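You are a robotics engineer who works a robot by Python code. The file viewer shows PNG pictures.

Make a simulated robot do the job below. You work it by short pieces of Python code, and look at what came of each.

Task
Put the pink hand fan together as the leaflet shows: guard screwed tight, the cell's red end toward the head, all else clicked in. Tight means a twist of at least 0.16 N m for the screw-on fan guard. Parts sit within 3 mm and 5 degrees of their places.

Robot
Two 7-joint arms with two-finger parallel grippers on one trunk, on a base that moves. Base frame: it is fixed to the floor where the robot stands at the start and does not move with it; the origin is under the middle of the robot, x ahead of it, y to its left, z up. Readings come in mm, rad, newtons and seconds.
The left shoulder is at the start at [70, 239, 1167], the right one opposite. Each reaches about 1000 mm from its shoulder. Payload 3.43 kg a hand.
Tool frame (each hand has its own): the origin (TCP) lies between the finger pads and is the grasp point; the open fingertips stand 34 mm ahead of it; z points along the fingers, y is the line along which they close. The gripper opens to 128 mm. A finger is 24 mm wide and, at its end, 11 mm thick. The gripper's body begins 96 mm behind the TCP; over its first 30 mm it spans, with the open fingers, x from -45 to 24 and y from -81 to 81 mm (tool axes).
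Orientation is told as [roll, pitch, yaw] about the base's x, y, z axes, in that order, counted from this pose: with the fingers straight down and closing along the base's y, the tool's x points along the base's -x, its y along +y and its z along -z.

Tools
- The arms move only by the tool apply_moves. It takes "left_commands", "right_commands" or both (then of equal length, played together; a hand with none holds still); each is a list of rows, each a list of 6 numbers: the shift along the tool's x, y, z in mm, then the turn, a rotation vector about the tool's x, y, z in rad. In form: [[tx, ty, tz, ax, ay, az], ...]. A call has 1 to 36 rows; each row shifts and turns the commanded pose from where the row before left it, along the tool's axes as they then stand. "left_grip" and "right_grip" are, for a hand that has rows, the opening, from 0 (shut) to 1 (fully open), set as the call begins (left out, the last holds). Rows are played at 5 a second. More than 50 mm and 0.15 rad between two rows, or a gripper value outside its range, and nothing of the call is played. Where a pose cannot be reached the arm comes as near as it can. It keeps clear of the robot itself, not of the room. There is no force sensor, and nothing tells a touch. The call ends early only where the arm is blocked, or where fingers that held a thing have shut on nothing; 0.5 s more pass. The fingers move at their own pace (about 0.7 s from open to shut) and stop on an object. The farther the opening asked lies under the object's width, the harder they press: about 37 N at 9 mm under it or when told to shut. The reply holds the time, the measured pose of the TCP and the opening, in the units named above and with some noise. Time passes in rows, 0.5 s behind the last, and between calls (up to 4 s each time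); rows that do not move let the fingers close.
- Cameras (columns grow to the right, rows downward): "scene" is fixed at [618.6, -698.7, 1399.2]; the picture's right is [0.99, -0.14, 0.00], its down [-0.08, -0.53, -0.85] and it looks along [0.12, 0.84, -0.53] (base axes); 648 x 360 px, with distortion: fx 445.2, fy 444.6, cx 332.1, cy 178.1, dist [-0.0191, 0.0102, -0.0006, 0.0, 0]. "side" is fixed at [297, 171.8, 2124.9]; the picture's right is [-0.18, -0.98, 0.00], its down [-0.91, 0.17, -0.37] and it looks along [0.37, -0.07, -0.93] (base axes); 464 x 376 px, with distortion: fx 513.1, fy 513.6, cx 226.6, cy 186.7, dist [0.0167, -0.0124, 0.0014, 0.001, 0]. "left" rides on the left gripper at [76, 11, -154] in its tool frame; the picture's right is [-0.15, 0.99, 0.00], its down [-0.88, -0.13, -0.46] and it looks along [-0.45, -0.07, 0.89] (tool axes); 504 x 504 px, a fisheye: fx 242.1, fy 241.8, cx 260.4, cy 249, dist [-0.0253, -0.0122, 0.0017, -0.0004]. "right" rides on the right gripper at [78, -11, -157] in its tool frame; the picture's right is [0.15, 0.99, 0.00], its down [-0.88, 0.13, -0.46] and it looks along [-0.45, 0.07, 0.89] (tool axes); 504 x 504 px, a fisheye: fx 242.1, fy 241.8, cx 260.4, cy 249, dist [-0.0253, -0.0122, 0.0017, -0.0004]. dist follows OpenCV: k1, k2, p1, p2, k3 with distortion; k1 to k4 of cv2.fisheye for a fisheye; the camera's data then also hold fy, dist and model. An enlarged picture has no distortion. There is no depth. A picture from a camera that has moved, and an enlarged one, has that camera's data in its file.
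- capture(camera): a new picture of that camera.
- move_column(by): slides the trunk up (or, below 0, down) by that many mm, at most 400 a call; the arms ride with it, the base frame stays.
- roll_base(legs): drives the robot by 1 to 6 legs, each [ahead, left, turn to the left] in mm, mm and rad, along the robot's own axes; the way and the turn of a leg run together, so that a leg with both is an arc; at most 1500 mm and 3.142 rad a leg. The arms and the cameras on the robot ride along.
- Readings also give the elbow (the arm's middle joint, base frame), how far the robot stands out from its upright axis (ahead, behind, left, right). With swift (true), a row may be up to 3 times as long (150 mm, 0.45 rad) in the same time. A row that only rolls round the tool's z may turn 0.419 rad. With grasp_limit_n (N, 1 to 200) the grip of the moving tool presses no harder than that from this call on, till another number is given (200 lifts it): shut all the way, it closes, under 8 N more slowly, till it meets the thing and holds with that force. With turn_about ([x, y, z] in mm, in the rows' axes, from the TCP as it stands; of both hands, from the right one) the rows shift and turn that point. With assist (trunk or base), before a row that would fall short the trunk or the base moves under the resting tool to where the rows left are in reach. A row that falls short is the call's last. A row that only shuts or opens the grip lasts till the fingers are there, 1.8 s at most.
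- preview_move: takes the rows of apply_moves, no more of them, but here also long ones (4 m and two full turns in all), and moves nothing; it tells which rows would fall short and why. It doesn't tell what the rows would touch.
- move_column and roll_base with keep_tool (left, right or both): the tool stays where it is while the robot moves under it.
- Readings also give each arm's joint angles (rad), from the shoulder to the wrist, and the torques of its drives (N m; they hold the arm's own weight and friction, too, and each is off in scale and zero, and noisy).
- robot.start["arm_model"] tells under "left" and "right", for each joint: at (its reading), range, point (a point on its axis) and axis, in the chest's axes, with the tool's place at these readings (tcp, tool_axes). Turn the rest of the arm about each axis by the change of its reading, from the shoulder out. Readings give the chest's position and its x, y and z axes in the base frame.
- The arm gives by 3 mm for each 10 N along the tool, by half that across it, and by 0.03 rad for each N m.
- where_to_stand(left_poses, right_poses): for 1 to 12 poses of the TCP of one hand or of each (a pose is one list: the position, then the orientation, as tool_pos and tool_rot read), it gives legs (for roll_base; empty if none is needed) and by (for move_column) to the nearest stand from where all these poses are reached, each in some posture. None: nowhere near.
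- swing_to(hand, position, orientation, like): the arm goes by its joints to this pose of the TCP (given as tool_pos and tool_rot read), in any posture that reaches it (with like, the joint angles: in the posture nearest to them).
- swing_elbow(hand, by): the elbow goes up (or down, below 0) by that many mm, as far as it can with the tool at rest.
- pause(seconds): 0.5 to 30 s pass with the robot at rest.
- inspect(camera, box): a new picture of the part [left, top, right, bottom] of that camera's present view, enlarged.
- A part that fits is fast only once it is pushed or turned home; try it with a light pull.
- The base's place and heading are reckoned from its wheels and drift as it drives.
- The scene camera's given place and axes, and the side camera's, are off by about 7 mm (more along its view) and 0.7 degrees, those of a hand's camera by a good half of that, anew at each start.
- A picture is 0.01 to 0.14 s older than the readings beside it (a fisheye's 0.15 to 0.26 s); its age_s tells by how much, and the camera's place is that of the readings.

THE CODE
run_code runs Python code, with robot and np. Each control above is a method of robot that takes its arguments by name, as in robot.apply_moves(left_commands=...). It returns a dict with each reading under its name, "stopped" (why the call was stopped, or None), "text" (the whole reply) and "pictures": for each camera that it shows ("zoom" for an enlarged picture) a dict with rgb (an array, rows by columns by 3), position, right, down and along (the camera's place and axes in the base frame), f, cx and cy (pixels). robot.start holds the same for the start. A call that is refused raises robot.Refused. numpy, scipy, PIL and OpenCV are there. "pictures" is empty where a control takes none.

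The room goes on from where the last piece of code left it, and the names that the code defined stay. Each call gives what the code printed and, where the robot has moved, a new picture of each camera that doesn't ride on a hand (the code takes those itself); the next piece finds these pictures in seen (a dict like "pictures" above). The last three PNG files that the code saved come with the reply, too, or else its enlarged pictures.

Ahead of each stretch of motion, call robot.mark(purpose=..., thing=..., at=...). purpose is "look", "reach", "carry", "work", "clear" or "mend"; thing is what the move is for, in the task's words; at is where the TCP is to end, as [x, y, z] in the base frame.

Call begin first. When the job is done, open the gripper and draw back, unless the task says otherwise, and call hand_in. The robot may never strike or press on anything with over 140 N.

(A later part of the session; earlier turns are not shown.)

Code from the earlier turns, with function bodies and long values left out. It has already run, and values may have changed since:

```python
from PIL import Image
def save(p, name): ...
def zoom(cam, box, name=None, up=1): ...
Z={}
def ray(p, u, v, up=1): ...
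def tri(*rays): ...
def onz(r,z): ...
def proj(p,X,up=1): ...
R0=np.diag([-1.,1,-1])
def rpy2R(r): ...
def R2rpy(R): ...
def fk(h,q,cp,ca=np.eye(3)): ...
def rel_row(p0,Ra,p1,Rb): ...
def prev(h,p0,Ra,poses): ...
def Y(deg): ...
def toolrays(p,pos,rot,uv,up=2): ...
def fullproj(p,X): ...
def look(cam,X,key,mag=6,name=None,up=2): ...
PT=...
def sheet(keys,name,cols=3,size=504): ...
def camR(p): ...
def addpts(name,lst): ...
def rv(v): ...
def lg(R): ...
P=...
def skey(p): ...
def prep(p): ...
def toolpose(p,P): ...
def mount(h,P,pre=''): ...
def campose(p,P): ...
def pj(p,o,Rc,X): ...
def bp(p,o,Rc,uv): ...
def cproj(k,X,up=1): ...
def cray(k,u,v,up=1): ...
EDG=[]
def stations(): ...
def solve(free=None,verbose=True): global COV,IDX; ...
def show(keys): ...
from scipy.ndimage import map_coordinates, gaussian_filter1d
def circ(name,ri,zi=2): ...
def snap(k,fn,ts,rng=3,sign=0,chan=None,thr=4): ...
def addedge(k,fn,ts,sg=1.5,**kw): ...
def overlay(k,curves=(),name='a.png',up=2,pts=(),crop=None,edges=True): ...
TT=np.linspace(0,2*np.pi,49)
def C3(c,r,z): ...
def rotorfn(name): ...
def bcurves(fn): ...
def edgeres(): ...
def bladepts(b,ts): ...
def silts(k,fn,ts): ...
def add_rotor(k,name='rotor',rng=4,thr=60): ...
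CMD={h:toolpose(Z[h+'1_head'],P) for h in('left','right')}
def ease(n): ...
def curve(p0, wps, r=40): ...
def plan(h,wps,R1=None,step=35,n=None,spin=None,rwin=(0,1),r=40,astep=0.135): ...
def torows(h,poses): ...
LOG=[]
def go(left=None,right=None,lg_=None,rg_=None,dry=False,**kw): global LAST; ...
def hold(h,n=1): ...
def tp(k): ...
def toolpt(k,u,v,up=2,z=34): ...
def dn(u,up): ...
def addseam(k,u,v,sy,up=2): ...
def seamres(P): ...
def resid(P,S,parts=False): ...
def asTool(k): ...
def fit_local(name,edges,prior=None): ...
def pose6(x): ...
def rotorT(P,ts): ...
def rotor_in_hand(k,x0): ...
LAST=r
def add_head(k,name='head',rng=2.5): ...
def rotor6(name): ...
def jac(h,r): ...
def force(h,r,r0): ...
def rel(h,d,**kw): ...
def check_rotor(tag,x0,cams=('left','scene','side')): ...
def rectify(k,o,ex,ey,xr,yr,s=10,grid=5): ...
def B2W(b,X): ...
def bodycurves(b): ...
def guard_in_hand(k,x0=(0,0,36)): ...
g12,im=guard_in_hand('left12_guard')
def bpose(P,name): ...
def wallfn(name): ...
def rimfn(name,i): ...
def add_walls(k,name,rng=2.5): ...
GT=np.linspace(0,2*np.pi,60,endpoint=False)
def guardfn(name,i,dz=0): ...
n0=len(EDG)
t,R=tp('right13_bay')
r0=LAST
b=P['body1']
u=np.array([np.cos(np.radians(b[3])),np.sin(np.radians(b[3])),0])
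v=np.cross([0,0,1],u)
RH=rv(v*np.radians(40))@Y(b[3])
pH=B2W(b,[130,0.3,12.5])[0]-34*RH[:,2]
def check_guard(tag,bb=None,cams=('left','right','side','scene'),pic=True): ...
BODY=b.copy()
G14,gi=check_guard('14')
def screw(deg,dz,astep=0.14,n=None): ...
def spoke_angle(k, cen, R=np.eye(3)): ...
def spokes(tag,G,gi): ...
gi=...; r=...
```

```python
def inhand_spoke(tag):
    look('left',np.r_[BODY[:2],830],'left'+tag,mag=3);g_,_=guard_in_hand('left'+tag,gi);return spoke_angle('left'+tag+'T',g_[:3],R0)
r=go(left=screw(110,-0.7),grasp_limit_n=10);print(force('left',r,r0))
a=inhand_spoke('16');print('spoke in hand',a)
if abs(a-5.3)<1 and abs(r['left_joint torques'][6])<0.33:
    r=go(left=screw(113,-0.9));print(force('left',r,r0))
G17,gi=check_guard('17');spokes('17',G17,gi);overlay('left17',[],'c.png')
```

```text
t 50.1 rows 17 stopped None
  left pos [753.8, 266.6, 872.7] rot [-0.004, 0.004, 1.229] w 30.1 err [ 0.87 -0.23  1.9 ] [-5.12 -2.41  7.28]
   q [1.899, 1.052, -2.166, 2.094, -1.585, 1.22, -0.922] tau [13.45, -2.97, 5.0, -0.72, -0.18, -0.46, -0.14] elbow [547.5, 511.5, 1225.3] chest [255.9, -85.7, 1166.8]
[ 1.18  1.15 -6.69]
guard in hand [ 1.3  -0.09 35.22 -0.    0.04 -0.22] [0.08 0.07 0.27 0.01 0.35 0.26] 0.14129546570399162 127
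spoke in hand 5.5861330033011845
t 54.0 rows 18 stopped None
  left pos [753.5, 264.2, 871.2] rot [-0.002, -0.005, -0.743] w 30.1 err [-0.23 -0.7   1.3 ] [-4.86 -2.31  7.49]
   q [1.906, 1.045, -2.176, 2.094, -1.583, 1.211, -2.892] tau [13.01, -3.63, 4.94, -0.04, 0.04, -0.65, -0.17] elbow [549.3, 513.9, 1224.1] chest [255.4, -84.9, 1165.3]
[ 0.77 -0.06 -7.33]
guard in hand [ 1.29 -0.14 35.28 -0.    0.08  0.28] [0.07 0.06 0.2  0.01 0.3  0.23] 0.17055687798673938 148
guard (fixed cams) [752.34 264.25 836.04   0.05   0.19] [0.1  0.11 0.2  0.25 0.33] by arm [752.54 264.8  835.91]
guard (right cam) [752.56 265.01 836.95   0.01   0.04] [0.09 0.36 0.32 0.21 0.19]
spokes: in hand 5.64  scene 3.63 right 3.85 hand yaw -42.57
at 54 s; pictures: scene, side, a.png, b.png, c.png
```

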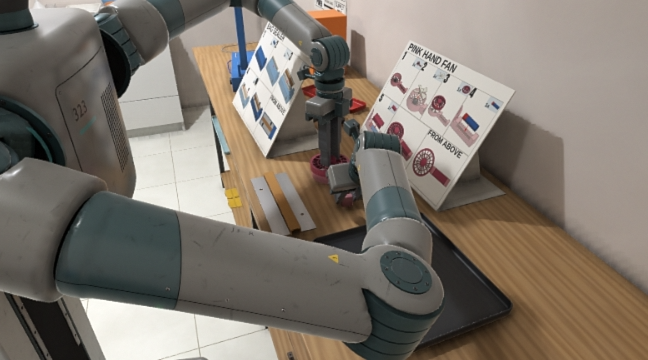

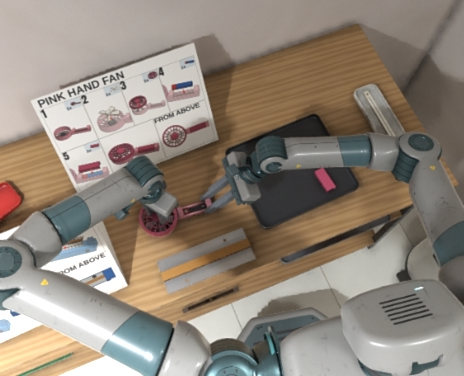

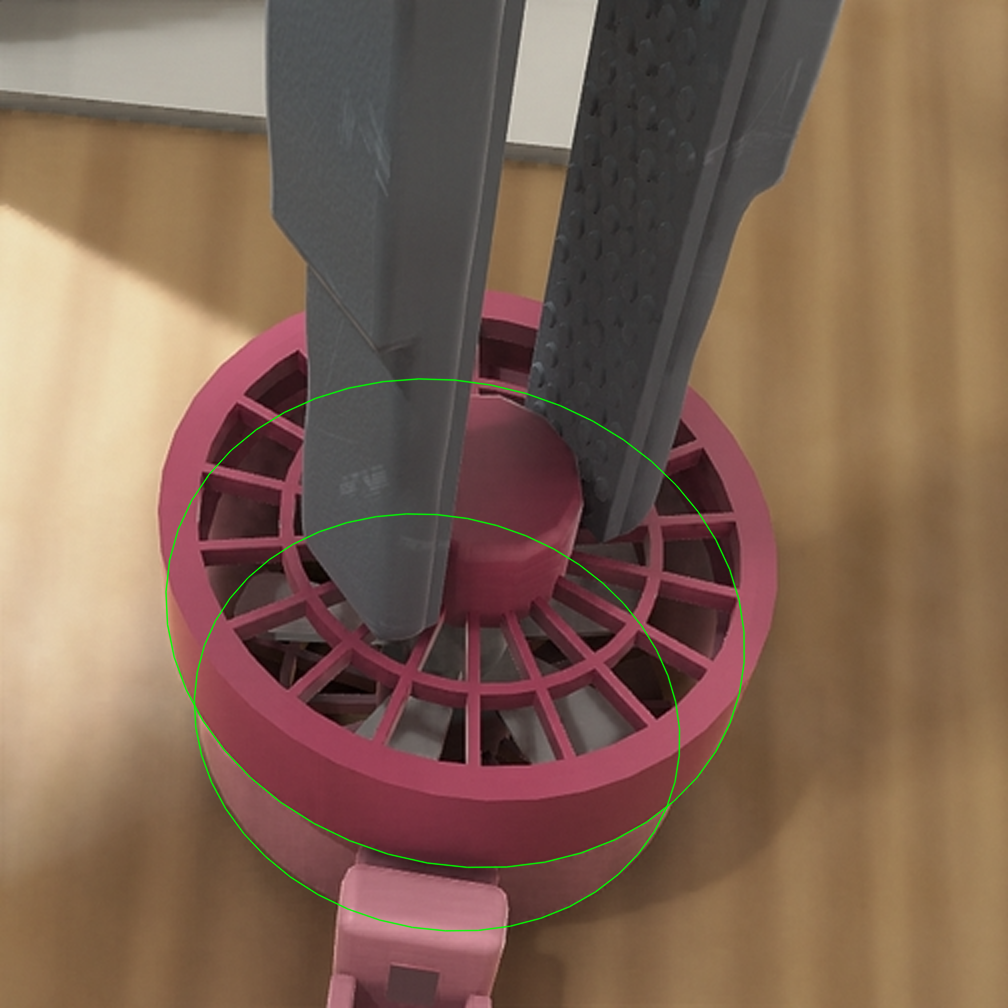

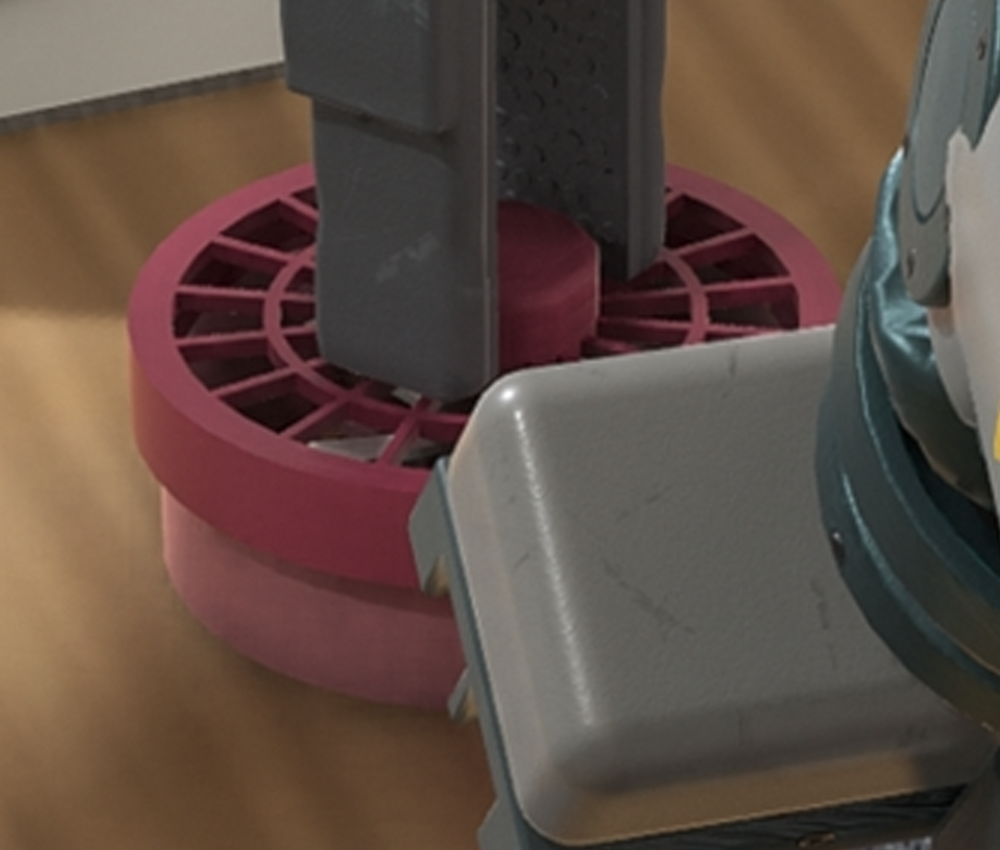

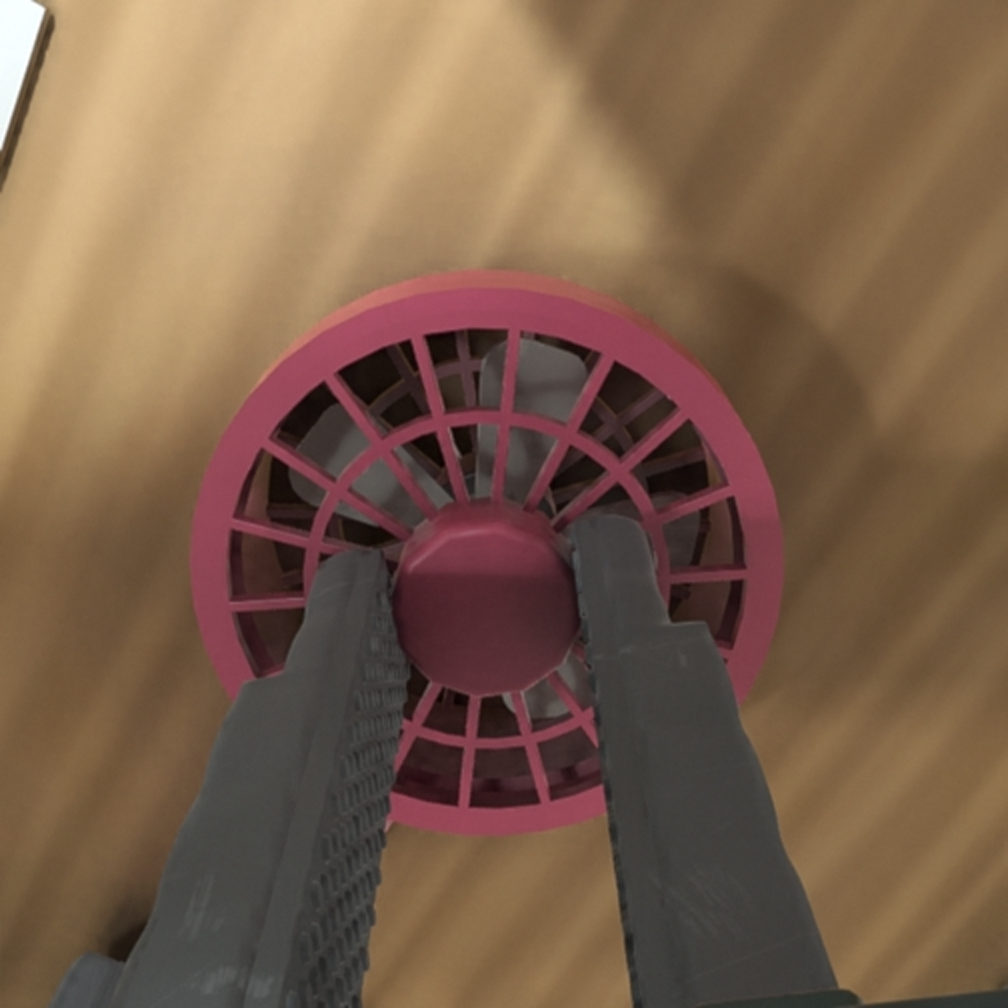

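```python
print(CMD['left'][0],CMD['left'][0]+CMD['left'][1]@np.r_[gi[:2],0])
def rewind(deg,z):
    p=np.array([752.7,265.0,z]);Ra=CMD['left'][1]
    pl=[(p,Ra),(p,Ra)];n=1
    while np.diff(np.r_[0,ease(n)]).max()*np.radians(deg)>0.39: n+=1
    return pl+[(p,rv([0,0,np.radians(deg)*s])@Ra) for s in ease(n)]
pl=rewind(330,873.0)
if 'every row' in go(left=pl,dry=True):
    robot.mark(purpose='work',thing='fan guard',at=[752.5,264.8,871.5])
    go(left=pl[:1],lg_=46)
    r=go(left=pl[2:]);rfree=r
    G18,gi18=check_guard('18',pic=False);spokes('18',G18,gi18);overlay('left18',[],'a.png')
```

```text
[753.73 264.9  869.9 ] [752.7  265.68 869.9 ]
20 rows: every row is in reach
t 54.6 rows 1 stopped None
  left pos [752.6, 263.6, 871.2] rot [-0.004, -0.005, -0.745] w 46.1 err [-0.1 -1.4 -1.8] [-6.33 -0.95  5.48]
   q [1.906, 1.049, -2.176, 2.1, -1.583, 1.213, -2.89] tau [16.43, -4.14, 7.85, 0.07, -0.04, -0.26, -0.18] elbow [546.1, 513.0, 1225.7] chest [254.9, -85.8, 1165.7]
t 58.7 rows 18 stopped None
  left pos [750.2, 265.3, 870.2] rot [-0.002, -0.006, -1.273] w 46.1 err [-2.5  0.3 -2.8] [-6.32  0.15  1.08]
   q [1.826, 1.073, -2.068, 2.098, -1.604, 1.271, 2.864] tau [16.27, -4.24, 6.91, -0.62, 0.23, -0.31, -0.01] elbow [543.7, 516.6, 1208.1] chest [255.3, -84.3, 1165.4]
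guard in hand [ 0.26  0.68 35.45 -0.   -0.26  0.12] [0.07 0.06 0.22 0.01 0.3  0.24] 0.14686400039062927 145
guard (fixed cams) [752.4  264.4  836.05   0.     0.14] [0.11 0.1  0.21 0.25 0.42] by arm [750.77 265.52 834.75]
guard (right cam) [752.72 265.09 836.96  -0.03   0.04] [0.09 0.36 0.34 0.17 0.2 ]
spokes: in hand 17.52  scene 3.55 right 3.57 hand yaw -72.94
at 59 s; pictures: scene, side, a.png
```

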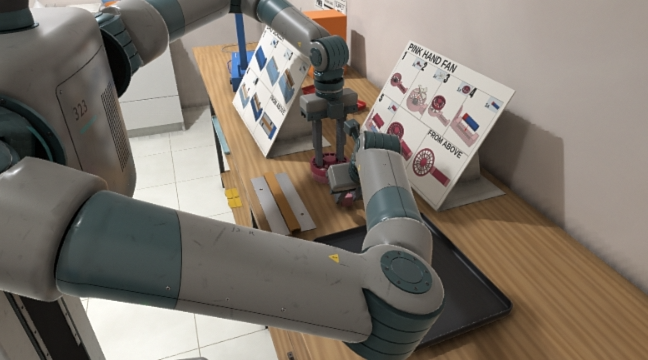

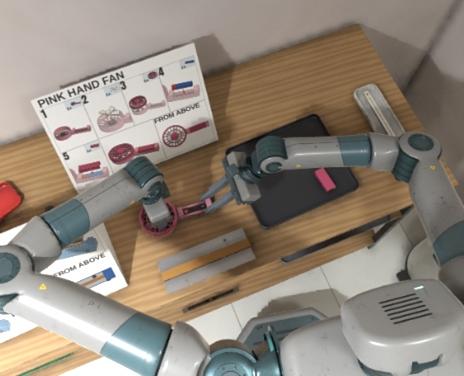

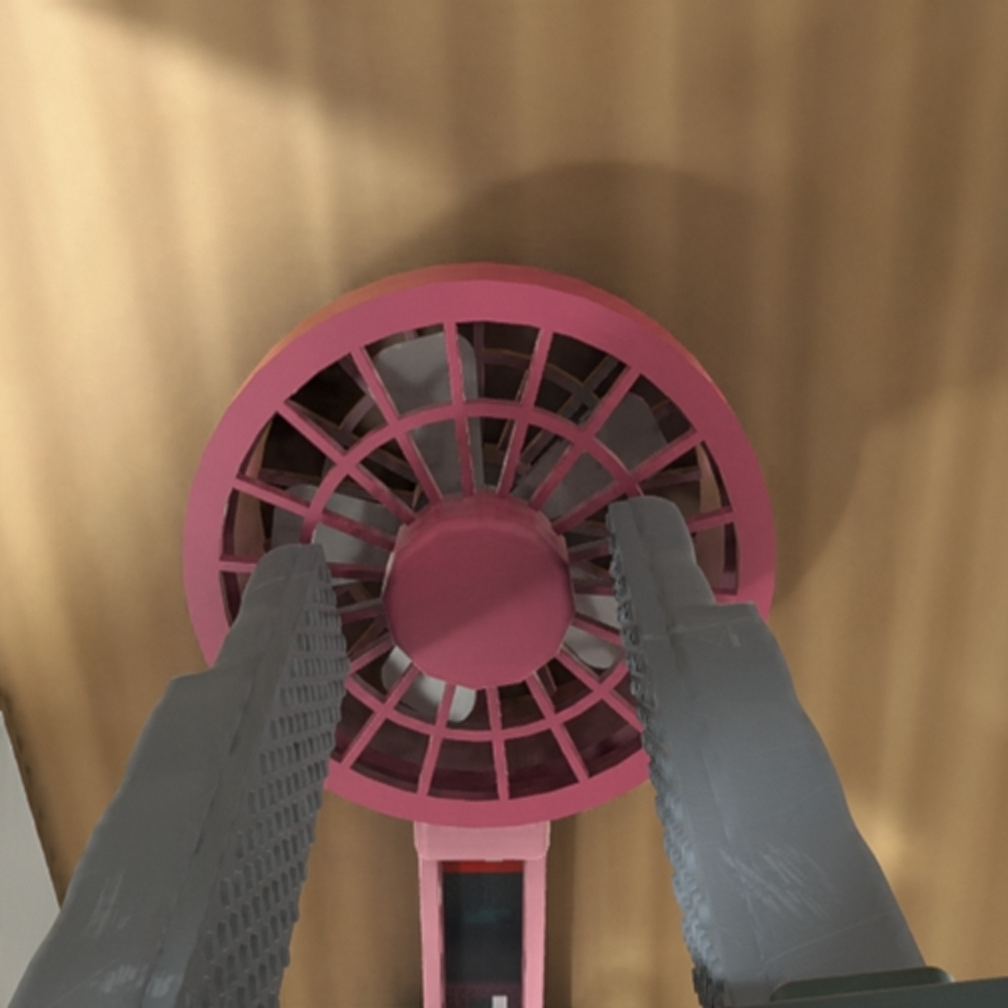

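```python
go(left=hold('left'),lg_=0,grasp_limit_n=10)
gi=np.array([0,0,35.45]);a0=inhand_spoke('19');print('spoke in hand',a0)
for i,dz in enumerate([-2.2,-1.0,-0.9]):
    r=go(left=screw(110,dz));print(force('left',r,r0))
    G,gk=check_guard('2%d'%i,pic=True);spokes('2%d'%i,G,gk)
    a=spoke_angle('left2%dT'%i,gk[:3],R0)
    if abs((a-a0+10)%20-10)>1 or abs(r['left_joint torques'][6])>0.33 or r['stopped']: break
overlay('left2%d'%i,[],'c.png')
```

```text
t 60.2 rows 1 stopped None
  left pos [752.2, 265.3, 870.7] rot [0.0, -0.006, -1.271] w 30.5 err [-0.5  0.3 -2.3] [-5.74 -1.76  3.09]
   q [1.824, 1.072, -2.066, 2.101, -1.607, 1.271, 2.871] tau [14.85, -2.25, 5.9, 1.05, 0.1, -0.38, 0.0] elbow [544.6, 515.6, 1209.3] chest [255.3, -84.3, 1165.4]
guard in hand [ 1.05 -0.14 35.41 -0.    0.04  0.1 ] [0.07 0.06 0.2  0.01 0.3  0.23] 0.07166822579493073 147
spoke in hand 16.23717396767339
t 64.0 rows 17 stopped None
  left pos [751.3, 264.5, 871.2] rot [0.003, 0.0, 3.086] w 30.5 err [-1.4 -0.5  0.4] [-3.    0.16 -3.23]
   q [1.824, 1.068, -2.075, 2.094, -1.607, 1.265, 0.942] tau [14.86, -2.97, 6.55, -0.63, 0.02, -0.76, -0.21] elbow [547.1, 512.6, 1212.8] chest [255.5, -86.3, 1167.5]
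[ 1.13 -0.07 -3.04]
guard in hand [ 0.99 -0.18 35.31 -0.   -0.18 -0.21] [0.07 0.05 0.2  0.01 0.32 0.26] 0.10376915016993976 146
guard (fixed cams) [752.89 264.14 835.21   0.03   0.09] [0.11 0.12 0.18 0.27 0.25] by arm [752.29 264.52 835.89]
guard (right cam) [752.97 264.8  836.24   0.08   0.06] [0.09 0.36 0.32 0.2  0.17]
spokes: in hand 16.52  scene 13.92 right 14.14 hand yaw 176.81
t 67.8 rows 17 stopped None
  left pos [751.3, 263.9, 868.2] rot [-0.001, 0.001, 1.176] w 30.6 err [-1.4 -1.1 -1.6] [-1.31 -0.53  6.63]
   q [1.845, 1.061, -2.105, 2.096, -1.606, 1.248, -0.965] tau [13.89, -2.51, 5.12, 0.8, 0.0, -0.16, -0.35] elbow [546.1, 515.8, 1213.2] chest [255.8, -85.3, 1166.9]
[-0.5   1.42 -4.53]
guard in hand [-0.93 -0.07 34.52  0.    0.07 -0.14] [0.08 0.06 0.26 0.01 0.36 0.25] 0.1552247169831275 124
guard (fixed cams) [752.65 264.42 834.38   0.06   0.09] [0.11 0.11 0.17 0.25 0.26] by arm [751.74 264.68 833.68]
guard (right cam) [752.91 265.24 835.4    0.02   0.03] [0.08 0.35 0.32 0.18 0.19]
spokes: in hand 9.35  scene 18.32 right 17.68 hand yaw 67.38
at 68 s; pictures: scene, side, a.png, b.png, c.png
```

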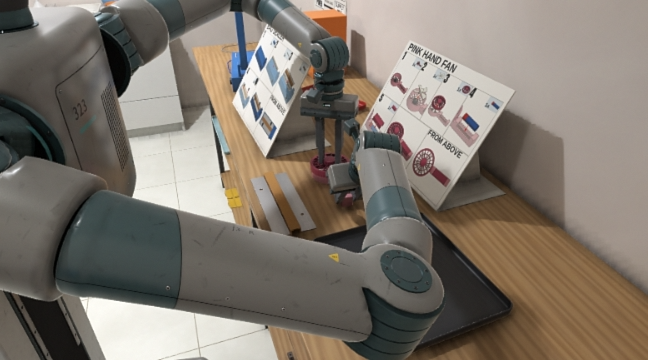

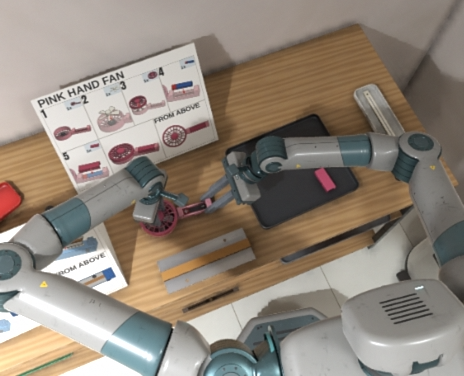

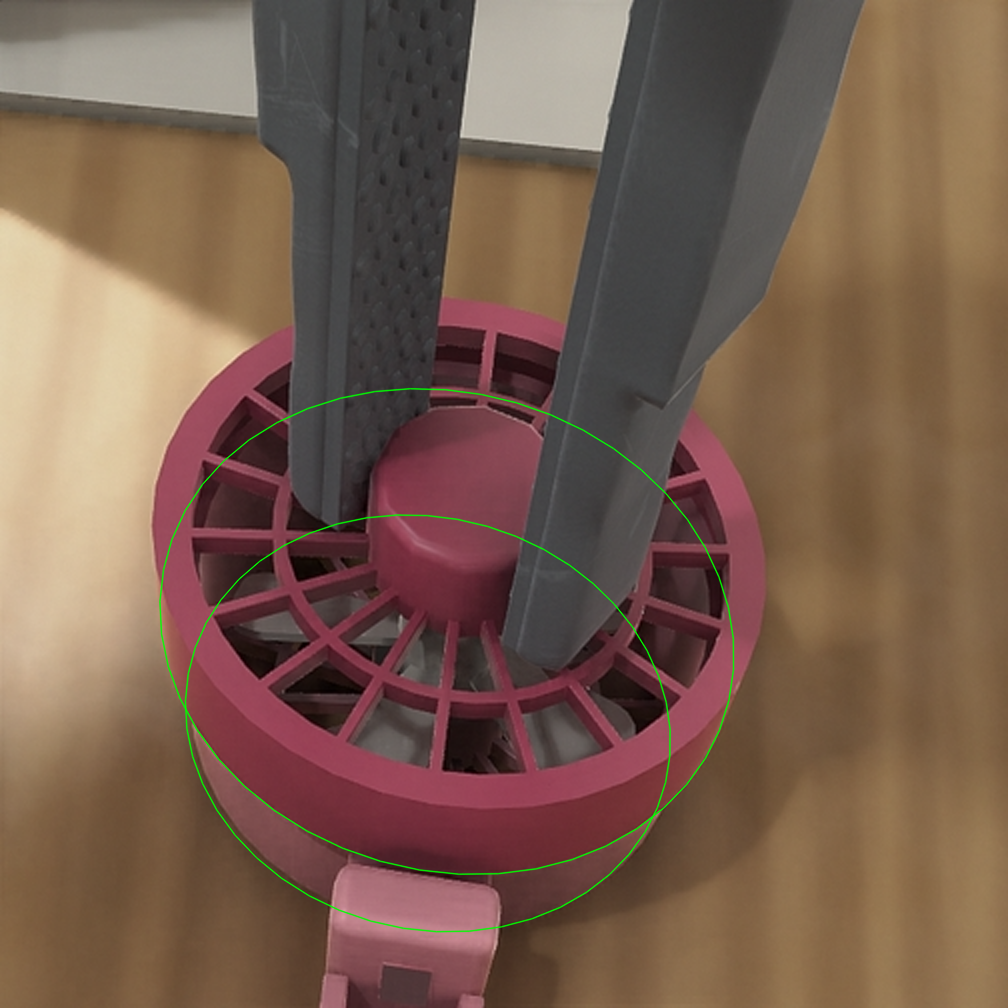

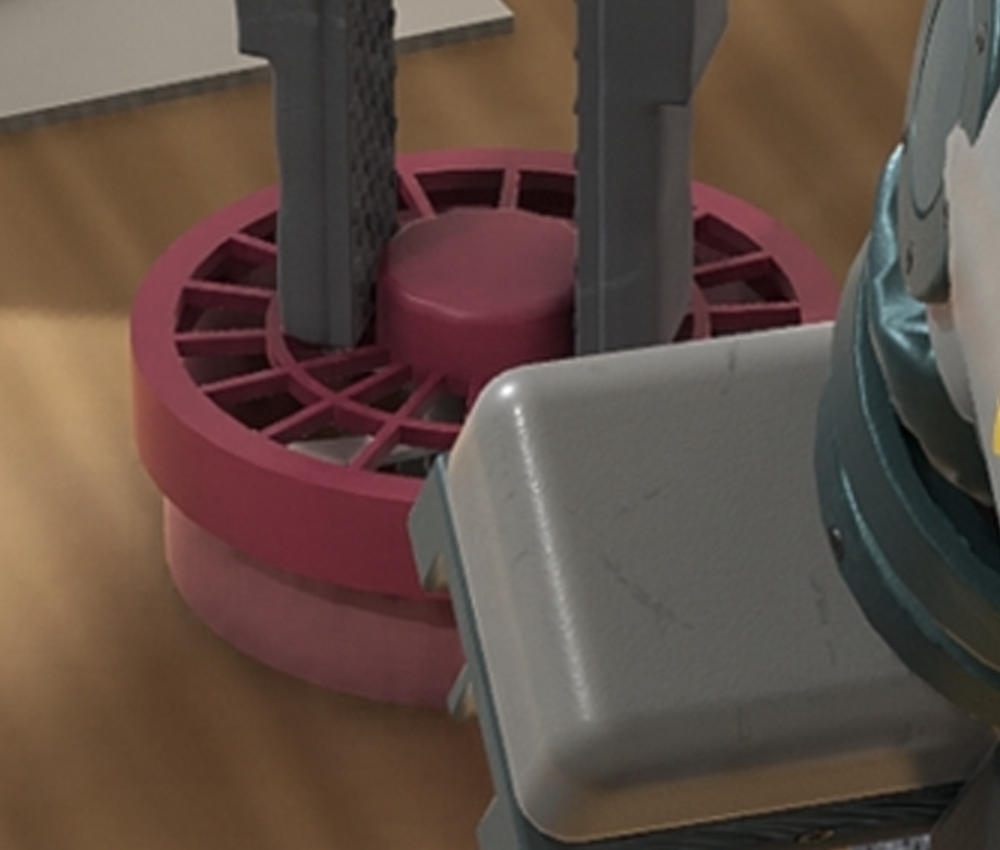

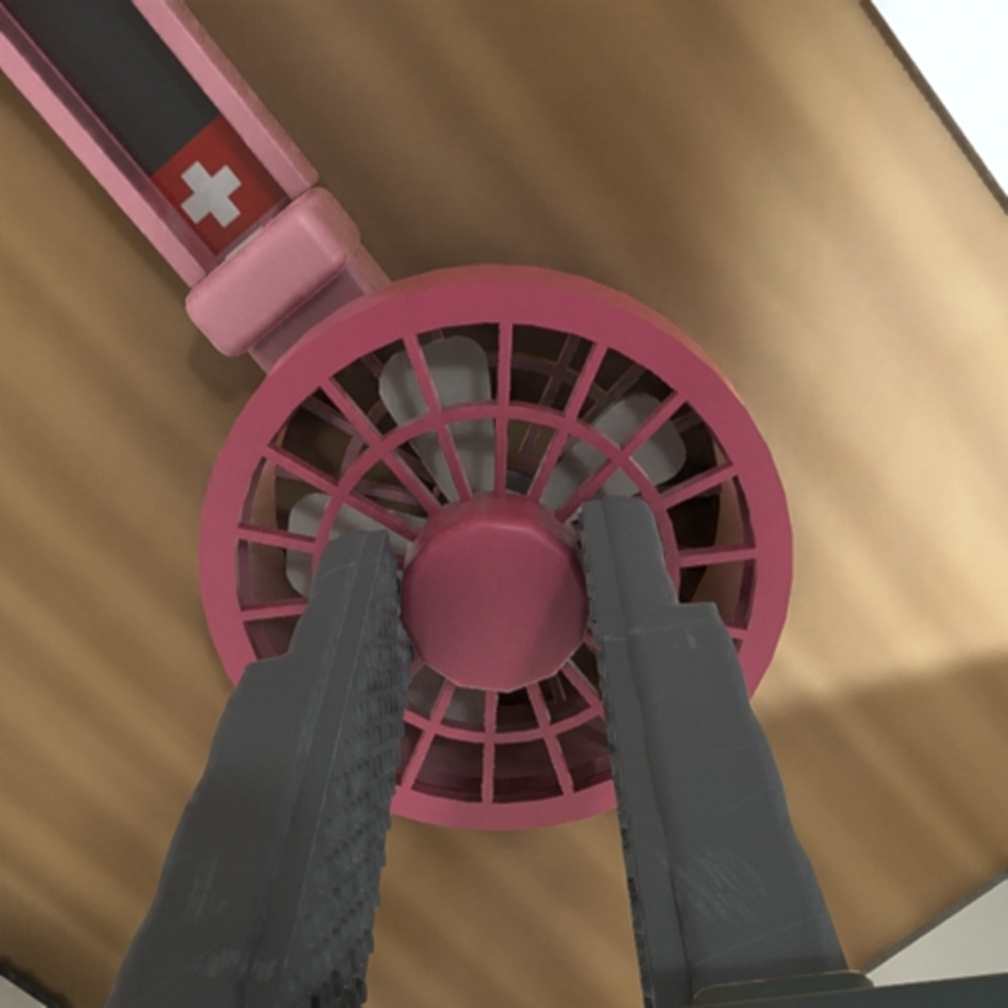

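```python
r=go(left=hold('left',2)+screw(14,0,n=5),lg_=0,grasp_limit_n=17)
T=[r['left_joint torques'][6]]
for i in range(2):
    r=robot.pause(seconds=0.5);LAST=r;T.append(r['left_joint torques'][6]);print(r['left_tool_rot'],r['right_joint torques'],r['right_tool_pos'])
print(T,'free readings',np.mean([l[0]['left_joint torques'][6] for l in LOG[:17]]),np.std([l[0]['left_joint torques'][6] for l in LOG[:17]]))
G,gk=check_guard('23');spokes('23',G,gk);overlay('right23b',bodycurves(b),'c.png')
```

```text
t 69.6 rows 7 stopped None
  left pos [751.4, 263.8, 868.1] rot [0.0, 0.001, 0.935] w 30.2 err [-1.3 -1.2 -1.7] [-0.8   0.6   9.98]
   q [1.838, 1.063, -2.094, 2.096, -1.606, 1.253, -1.206] tau [14.24, -3.36, 5.35, -0.73, 0.09, -0.42, -0.49] elbow [548.1, 514.1, 1213.4] chest [255.7, -85.1, 1166.9]
[-0.001, 0.002, 0.934] [28.09, 0.18, 11.08, 4.62, 0.22, -0.42, 0.33] [773.5, 114.3, 839.6]
[-0.001, 0.002, 0.934] [28.11, 0.36, 11.24, 4.8, 0.18, -0.54, 0.26] [773.5, 114.3, 839.6]
[-0.49, -0.56, -0.46] free readings -0.0723529411764706 0.06421740755064745
guard in hand [-1.11 -0.16 34.47 -0.    0.06 -0.18] [0.08 0.06 0.24 0.01 0.32 0.24] 0.19192122474002946 133
guard (fixed cams) [753.03 264.49 834.27   0.14   0.12] [0.11 0.15 0.19 0.27 0.28] by arm [752.18 264.53 833.63]
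guard (right cam) [753.25 265.17 835.22   0.     0.02] [0.08 0.35 0.31 0.21 0.19]
spokes: in hand 10.59  scene 5.09 right 4.36 hand yaw 53.51
at 71 s; pictures: scene, side, a.png, b.png, c.png
```

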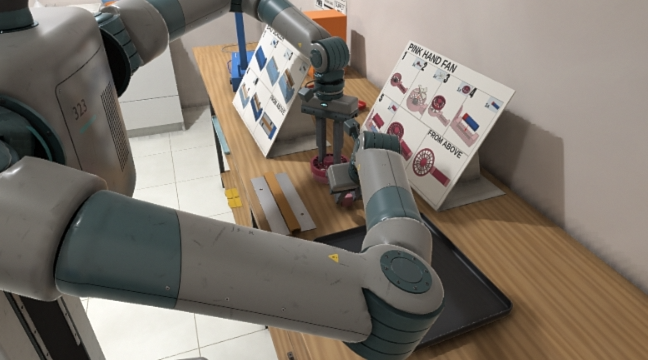

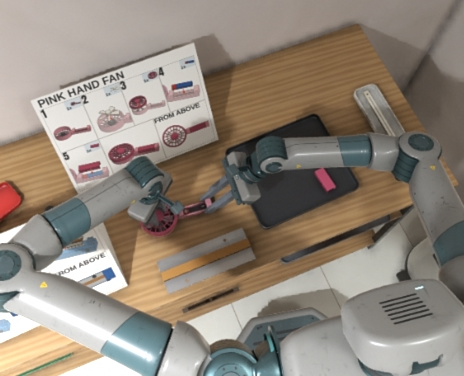

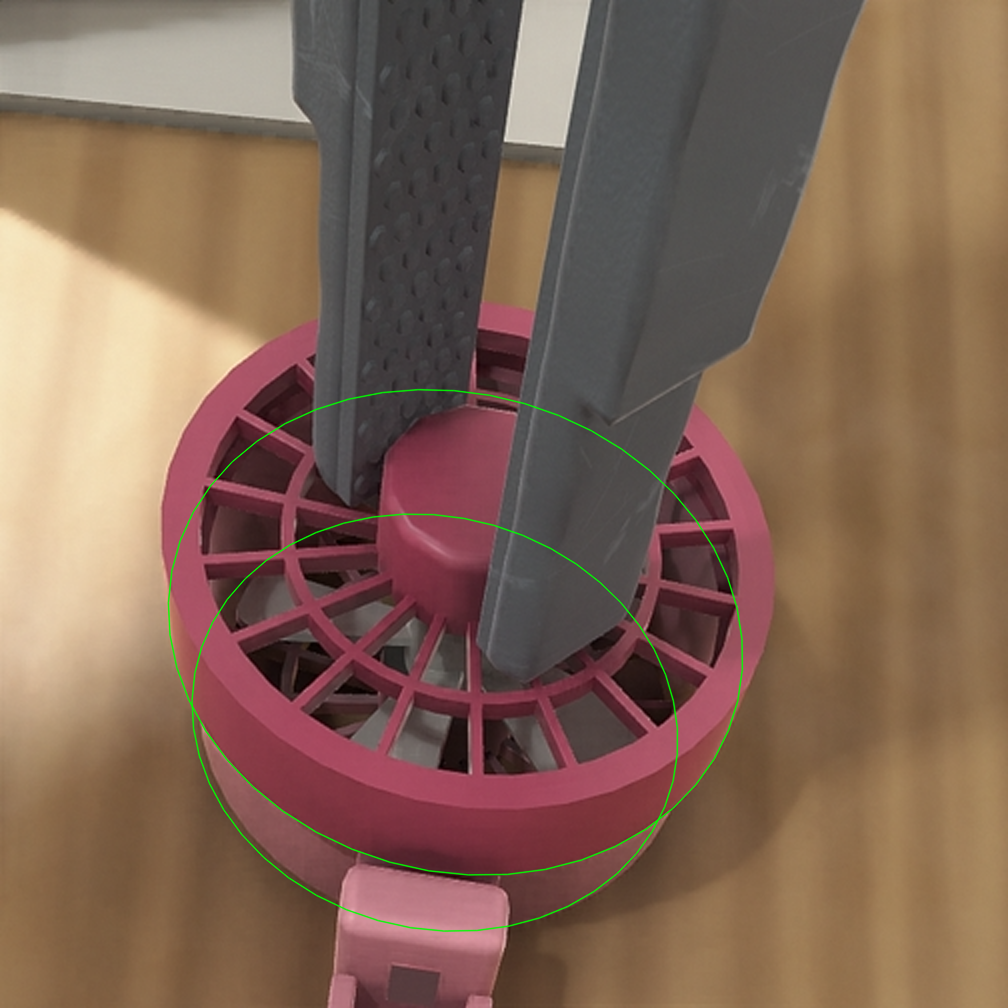

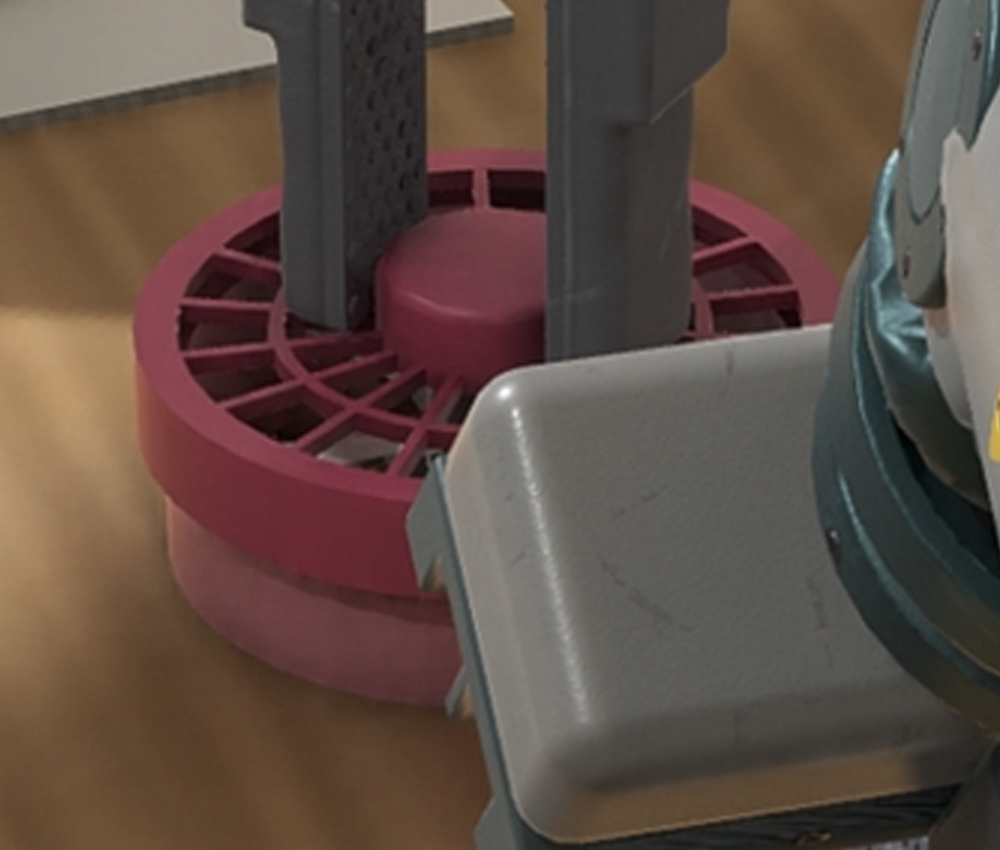

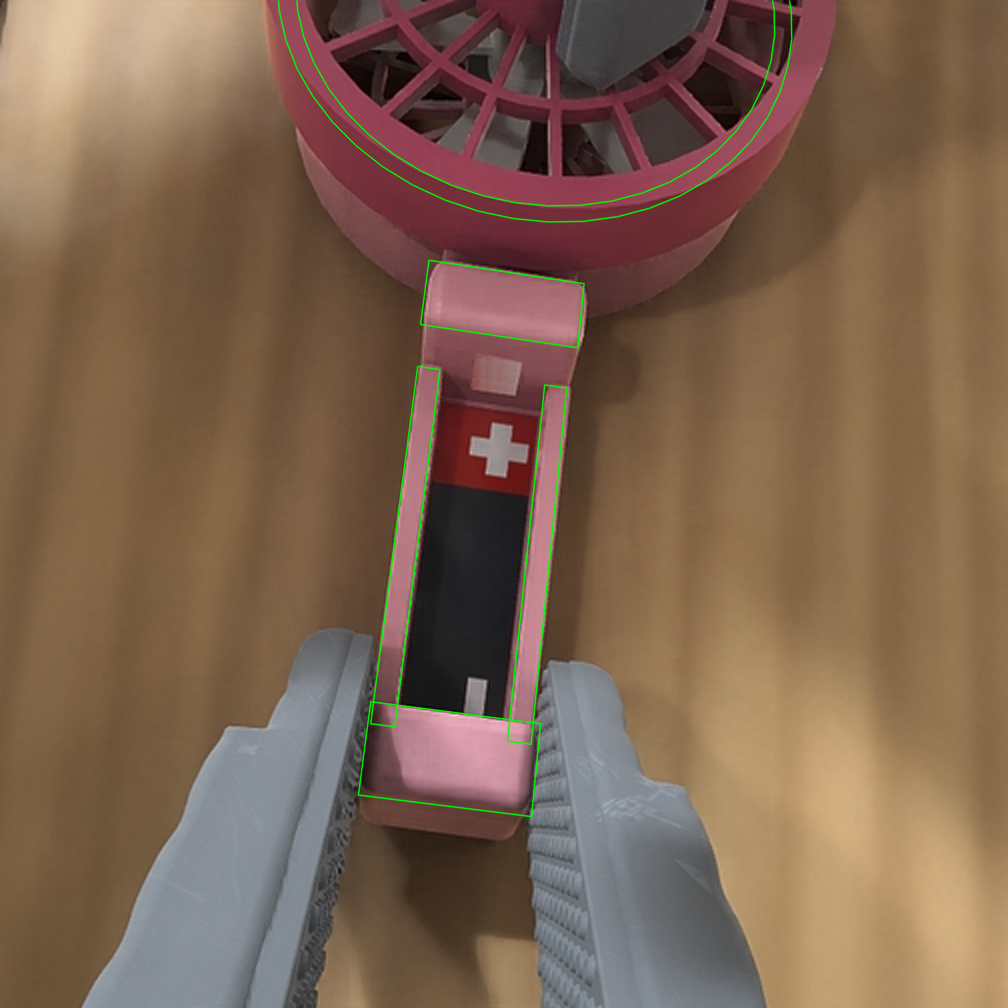

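```python
print('button',tri(cray('scene0_rotor',1202-648,215),cray('left11_cell',958-648,114)))
print('blue end',onz(cray('left1_cell',339,769-504),811.7))
print('red/blue top',onz(cray('left2_cell',613-504,297),820))
print([P['Xc%d'%i] for i in range(1,5)])
A=tri(cray('scene0_rotor',1202-648,215),cray('left11_cell',958-648,114))[0];Bq=onz(cray('left1_cell',339,769-504),A[2])
d=A-Bq;print(np.linalg.norm(d),np.degrees(np.arctan2(d[1],d[0])))
cen=(A+Bq)/2;ex=d/np.linalg.norm(d);ey=np.cross([0,0,1],ex)
P['cell']=np.r_[cen,np.degrees(np.arctan2(d[1],d[0]))];P['cshape']=np.array([9.2,32.3,18.0])
def cellcurves(c_,R=None):
    r_,L,Lr=P['cshape'];R=rv([0,0,np.radians(c_[3])]) if R is None else R
    return [np.c_[np.full(len(TT),x),r_*np.cos(TT),r_*np.sin(TT)]@R.T+c_[:3] for x in(-L,Lr,L)]
def crop_at(k,X,curves,half=110,up=3):
    u_,v_=cproj(k,X,up)[0];im=overlay(k,curves,None,up);h=half*up
    im=np.pad(im,((h,h),(h,h),(0,0)));u_,v_=int(u_),int(v_);return im[v_:v_+2*h,u_:u_+2*h]
cv_=cellcurves(P['cell'])
Image.fromarray(np.vstack([np.hstack([crop_at(k,cen,cv_) for k in ks]) for ks in(['scene0_cell','side0_cell'],['left1_cell','left11_cell'])])).save('a.png')
overlay('left2_cell',cv_,'b.png')
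```

```text
button (array([884.73, -66.67, 812.42]), [0.1, 0.1])
blue end [868.15  -5.34 811.7 ]
red/blue top [876.65 -52.15 820.  ]
[array([ 815.31, -180.1 ,  815.41]), array([ 823.95, -205.06,  815.28]), array([ 761.86, -225.94,  815.26]), array([ 753.31, -200.81,  814.59])]
63.928413659292666 -74.79820124178036
at 71 s; pictures: a.png, b.png
```

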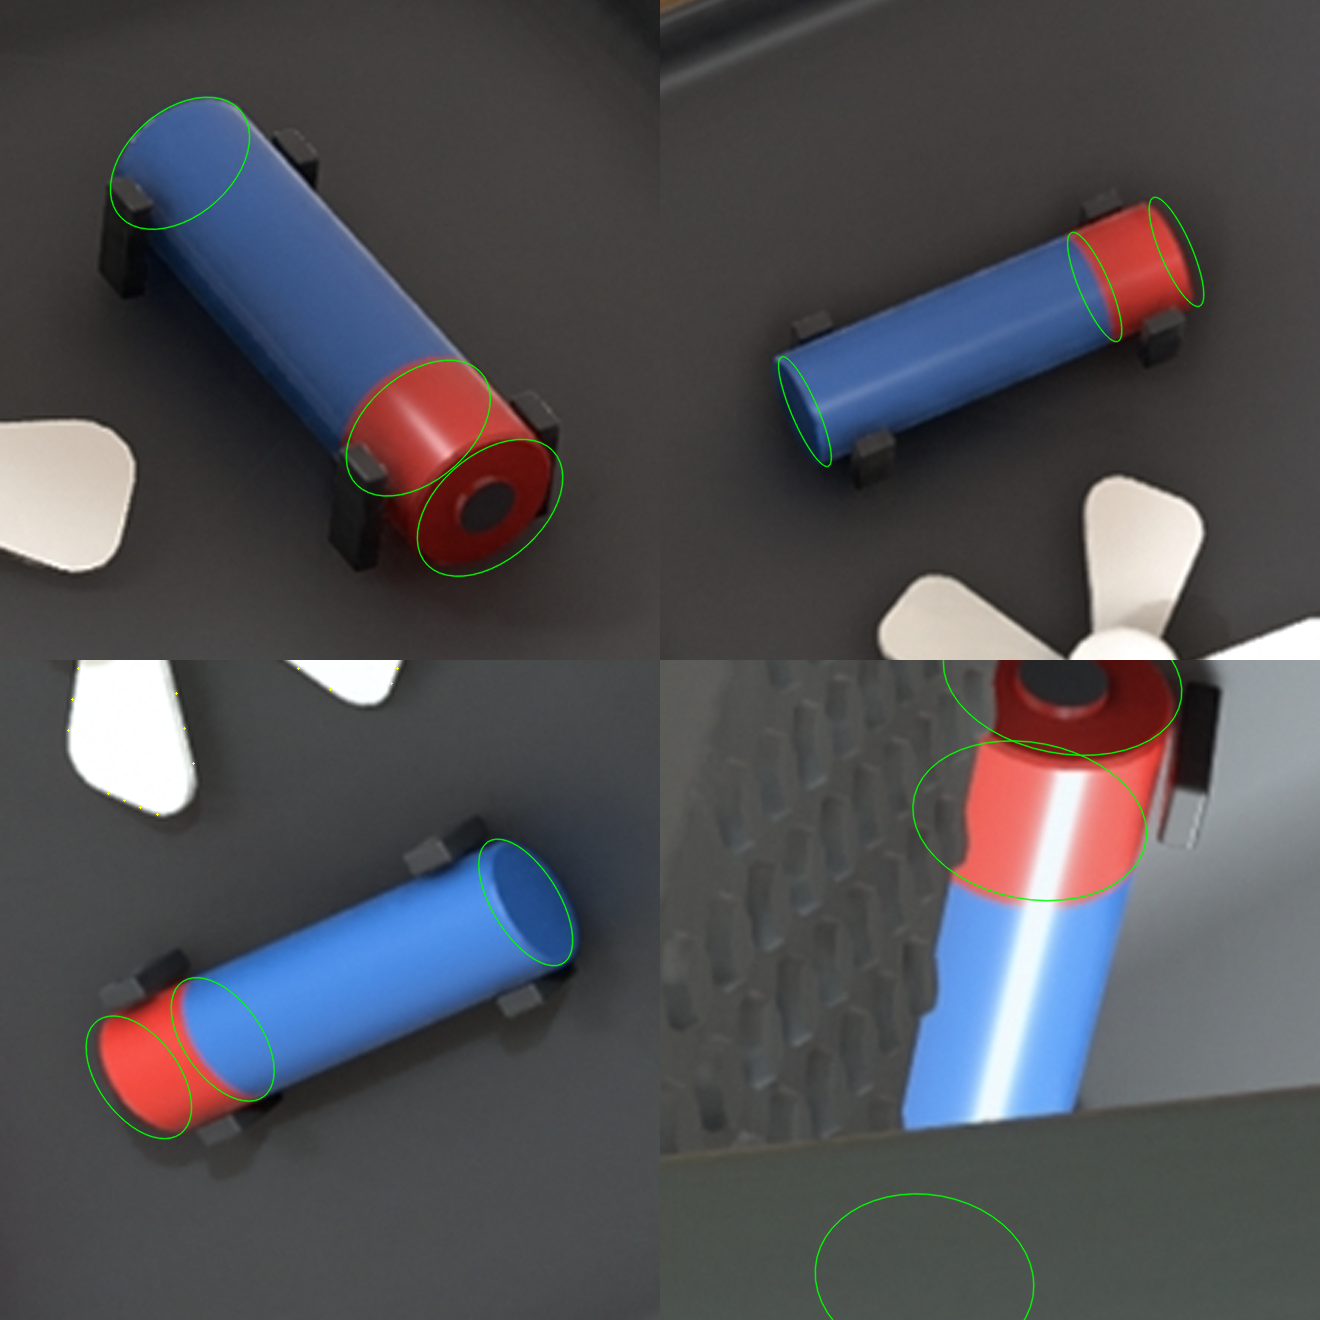

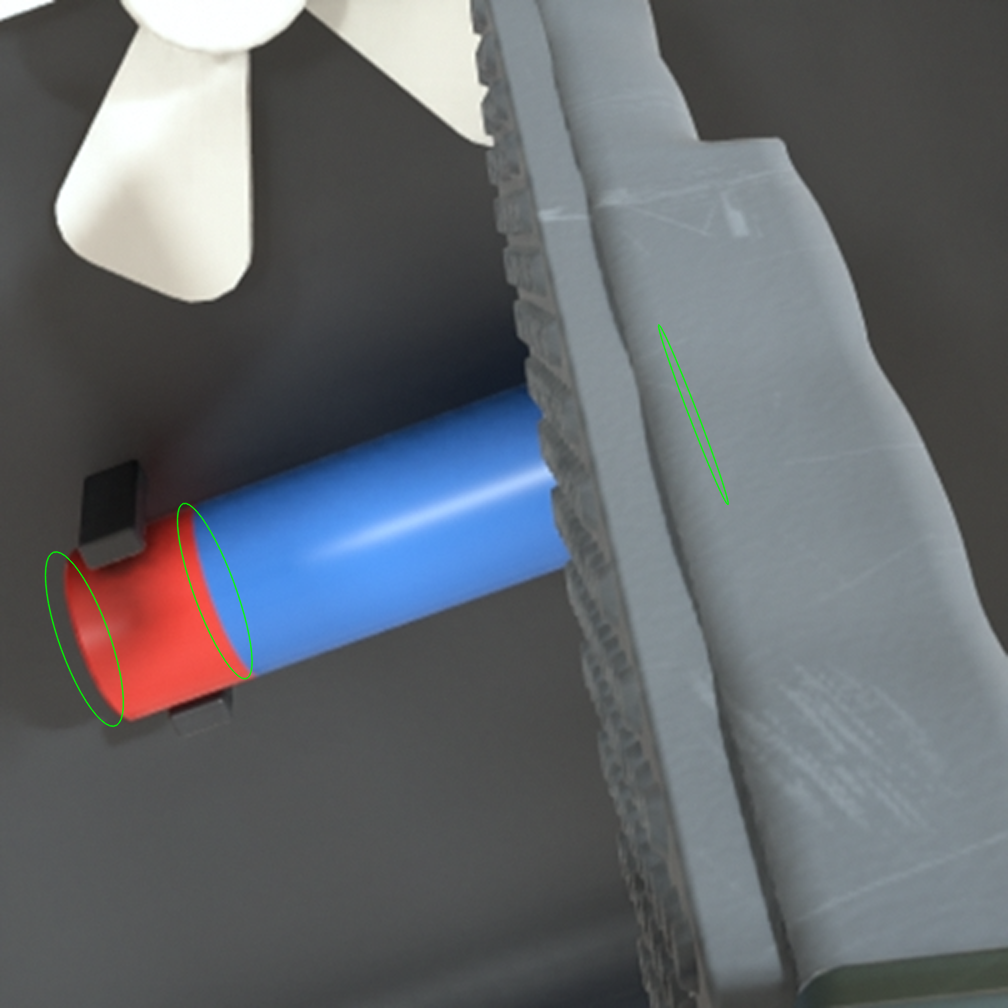

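```python
P['cell']=np.r_[A[:2]-32.5*ex[:2],812.0,-74.8];P['cshape']=np.array([9.1,32.5,17.6]);c=P['cell']
robot.mark(purpose='clear',thing='fan guard',at=[752.7,265,915])
go(left=rel('left',[0,0,1],n=1),right=hold('right'),lg_=40,rg_=50)
pR=CMD['right'][0]
pr=plan('right',[pR-110*RH[:,2],[800,-440,950]],Y(b[3]),step=45,r=60,rwin=(0.1,1))
pl=plan('left',[[752.7,265,915],[c[0],c[1],915],[c[0],c[1],872]],Y(105.2),step=32,r=40,rwin=(0.1,0.95))
print(len(pr),len(pl));pl=hold('left',4)+pl
if 'every row' in go(left=pl,right=pr,dry=True):
    robot.mark(purpose='reach',thing='cell',at=[c[0],c[1],845])
    go(left=pl,right=pr)
    look('left',c[:3],'left24_cell',mag=4)
    for k in ['cover']: look('left',PT[k],'left24_'+k)
    for cam in ['scene','side']:
        for k in ['head','bay','cell']: look(cam,PT[k],cam+'24_'+k)
    overlay('left24_cell',cellcurves(c),'a.png');overlay('scene24_bay',bodycurves(b),'b.png');sheet(['left24_cover','scene24_cell','side24_cell','side24_head'],'c.png',cols=2)
```

```text
t 71.2 rows 1 stopped None
  left pos [751.4, 263.7, 868.1] rot [-0.002, 0.004, 0.927] w 39.8 err [-1.3 -1.3 -2.7] [-4.4   0.81  1.98]
   q [1.838, 1.063, -2.093, 2.096, -1.606, 1.255, -1.216] tau [13.74, -3.02, 5.91, 0.6, 0.03, -0.26, -0.12] elbow [547.1, 515.4, 1215.3] chest [256.2, -85.1, 1166.8]
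  right pos [773.9, 114.1, 838.9] rot [-0.006, 0.691, -1.43] w 49.7 err [-0.92 -0.33  0.46] [-7.71  3.56  2.19]
   q [1.222, 0.178, -1.501, 1.651, -1.709, 0.935, -0.319] tau [28.05, -0.46, 11.22, 5.34, 0.57, -0.39, 0.34] elbow [725.0, -366.1, 1024.8] chest [256.2, -85.1, 1166.8]
17 16
20 rows: every row is in reach
t 76.6 rows 20 stopped None
  left pos [874.6, -36.1, 871.1] rot [-0.001, 0.005, 1.837] w 40.3 err [-1.61 -0.79 -0.9 ] [-4.56 -2.28  0.92]
   q [1.745, 0.302, -1.993, 1.604, -1.408, 1.192, -0.072] tau [26.71, 1.82, 6.74, -0.6, 0.0, -0.5, -0.1] elbow [732.4, 254.2, 1225.3] chest [255.8, -87.5, 1166.9]
  right pos [796.9, -439.8, 950.5] rot [-0.004, 0.003, -1.426] w 49.7 err [-3.1  0.2  0.5] [2.4  4.39 2.36]
   q [1.593, 1.059, -1.536, 1.96, -1.539, 1.616, -0.81] tau [21.57, 2.02, 10.77, 1.83, 0.37, 0.21, 0.38] elbow [560.8, -682.8, 1173.4] chest [255.8, -87.5, 1166.9]
at 77 s; pictures: scene, side, a.png, b.png, c.png
```

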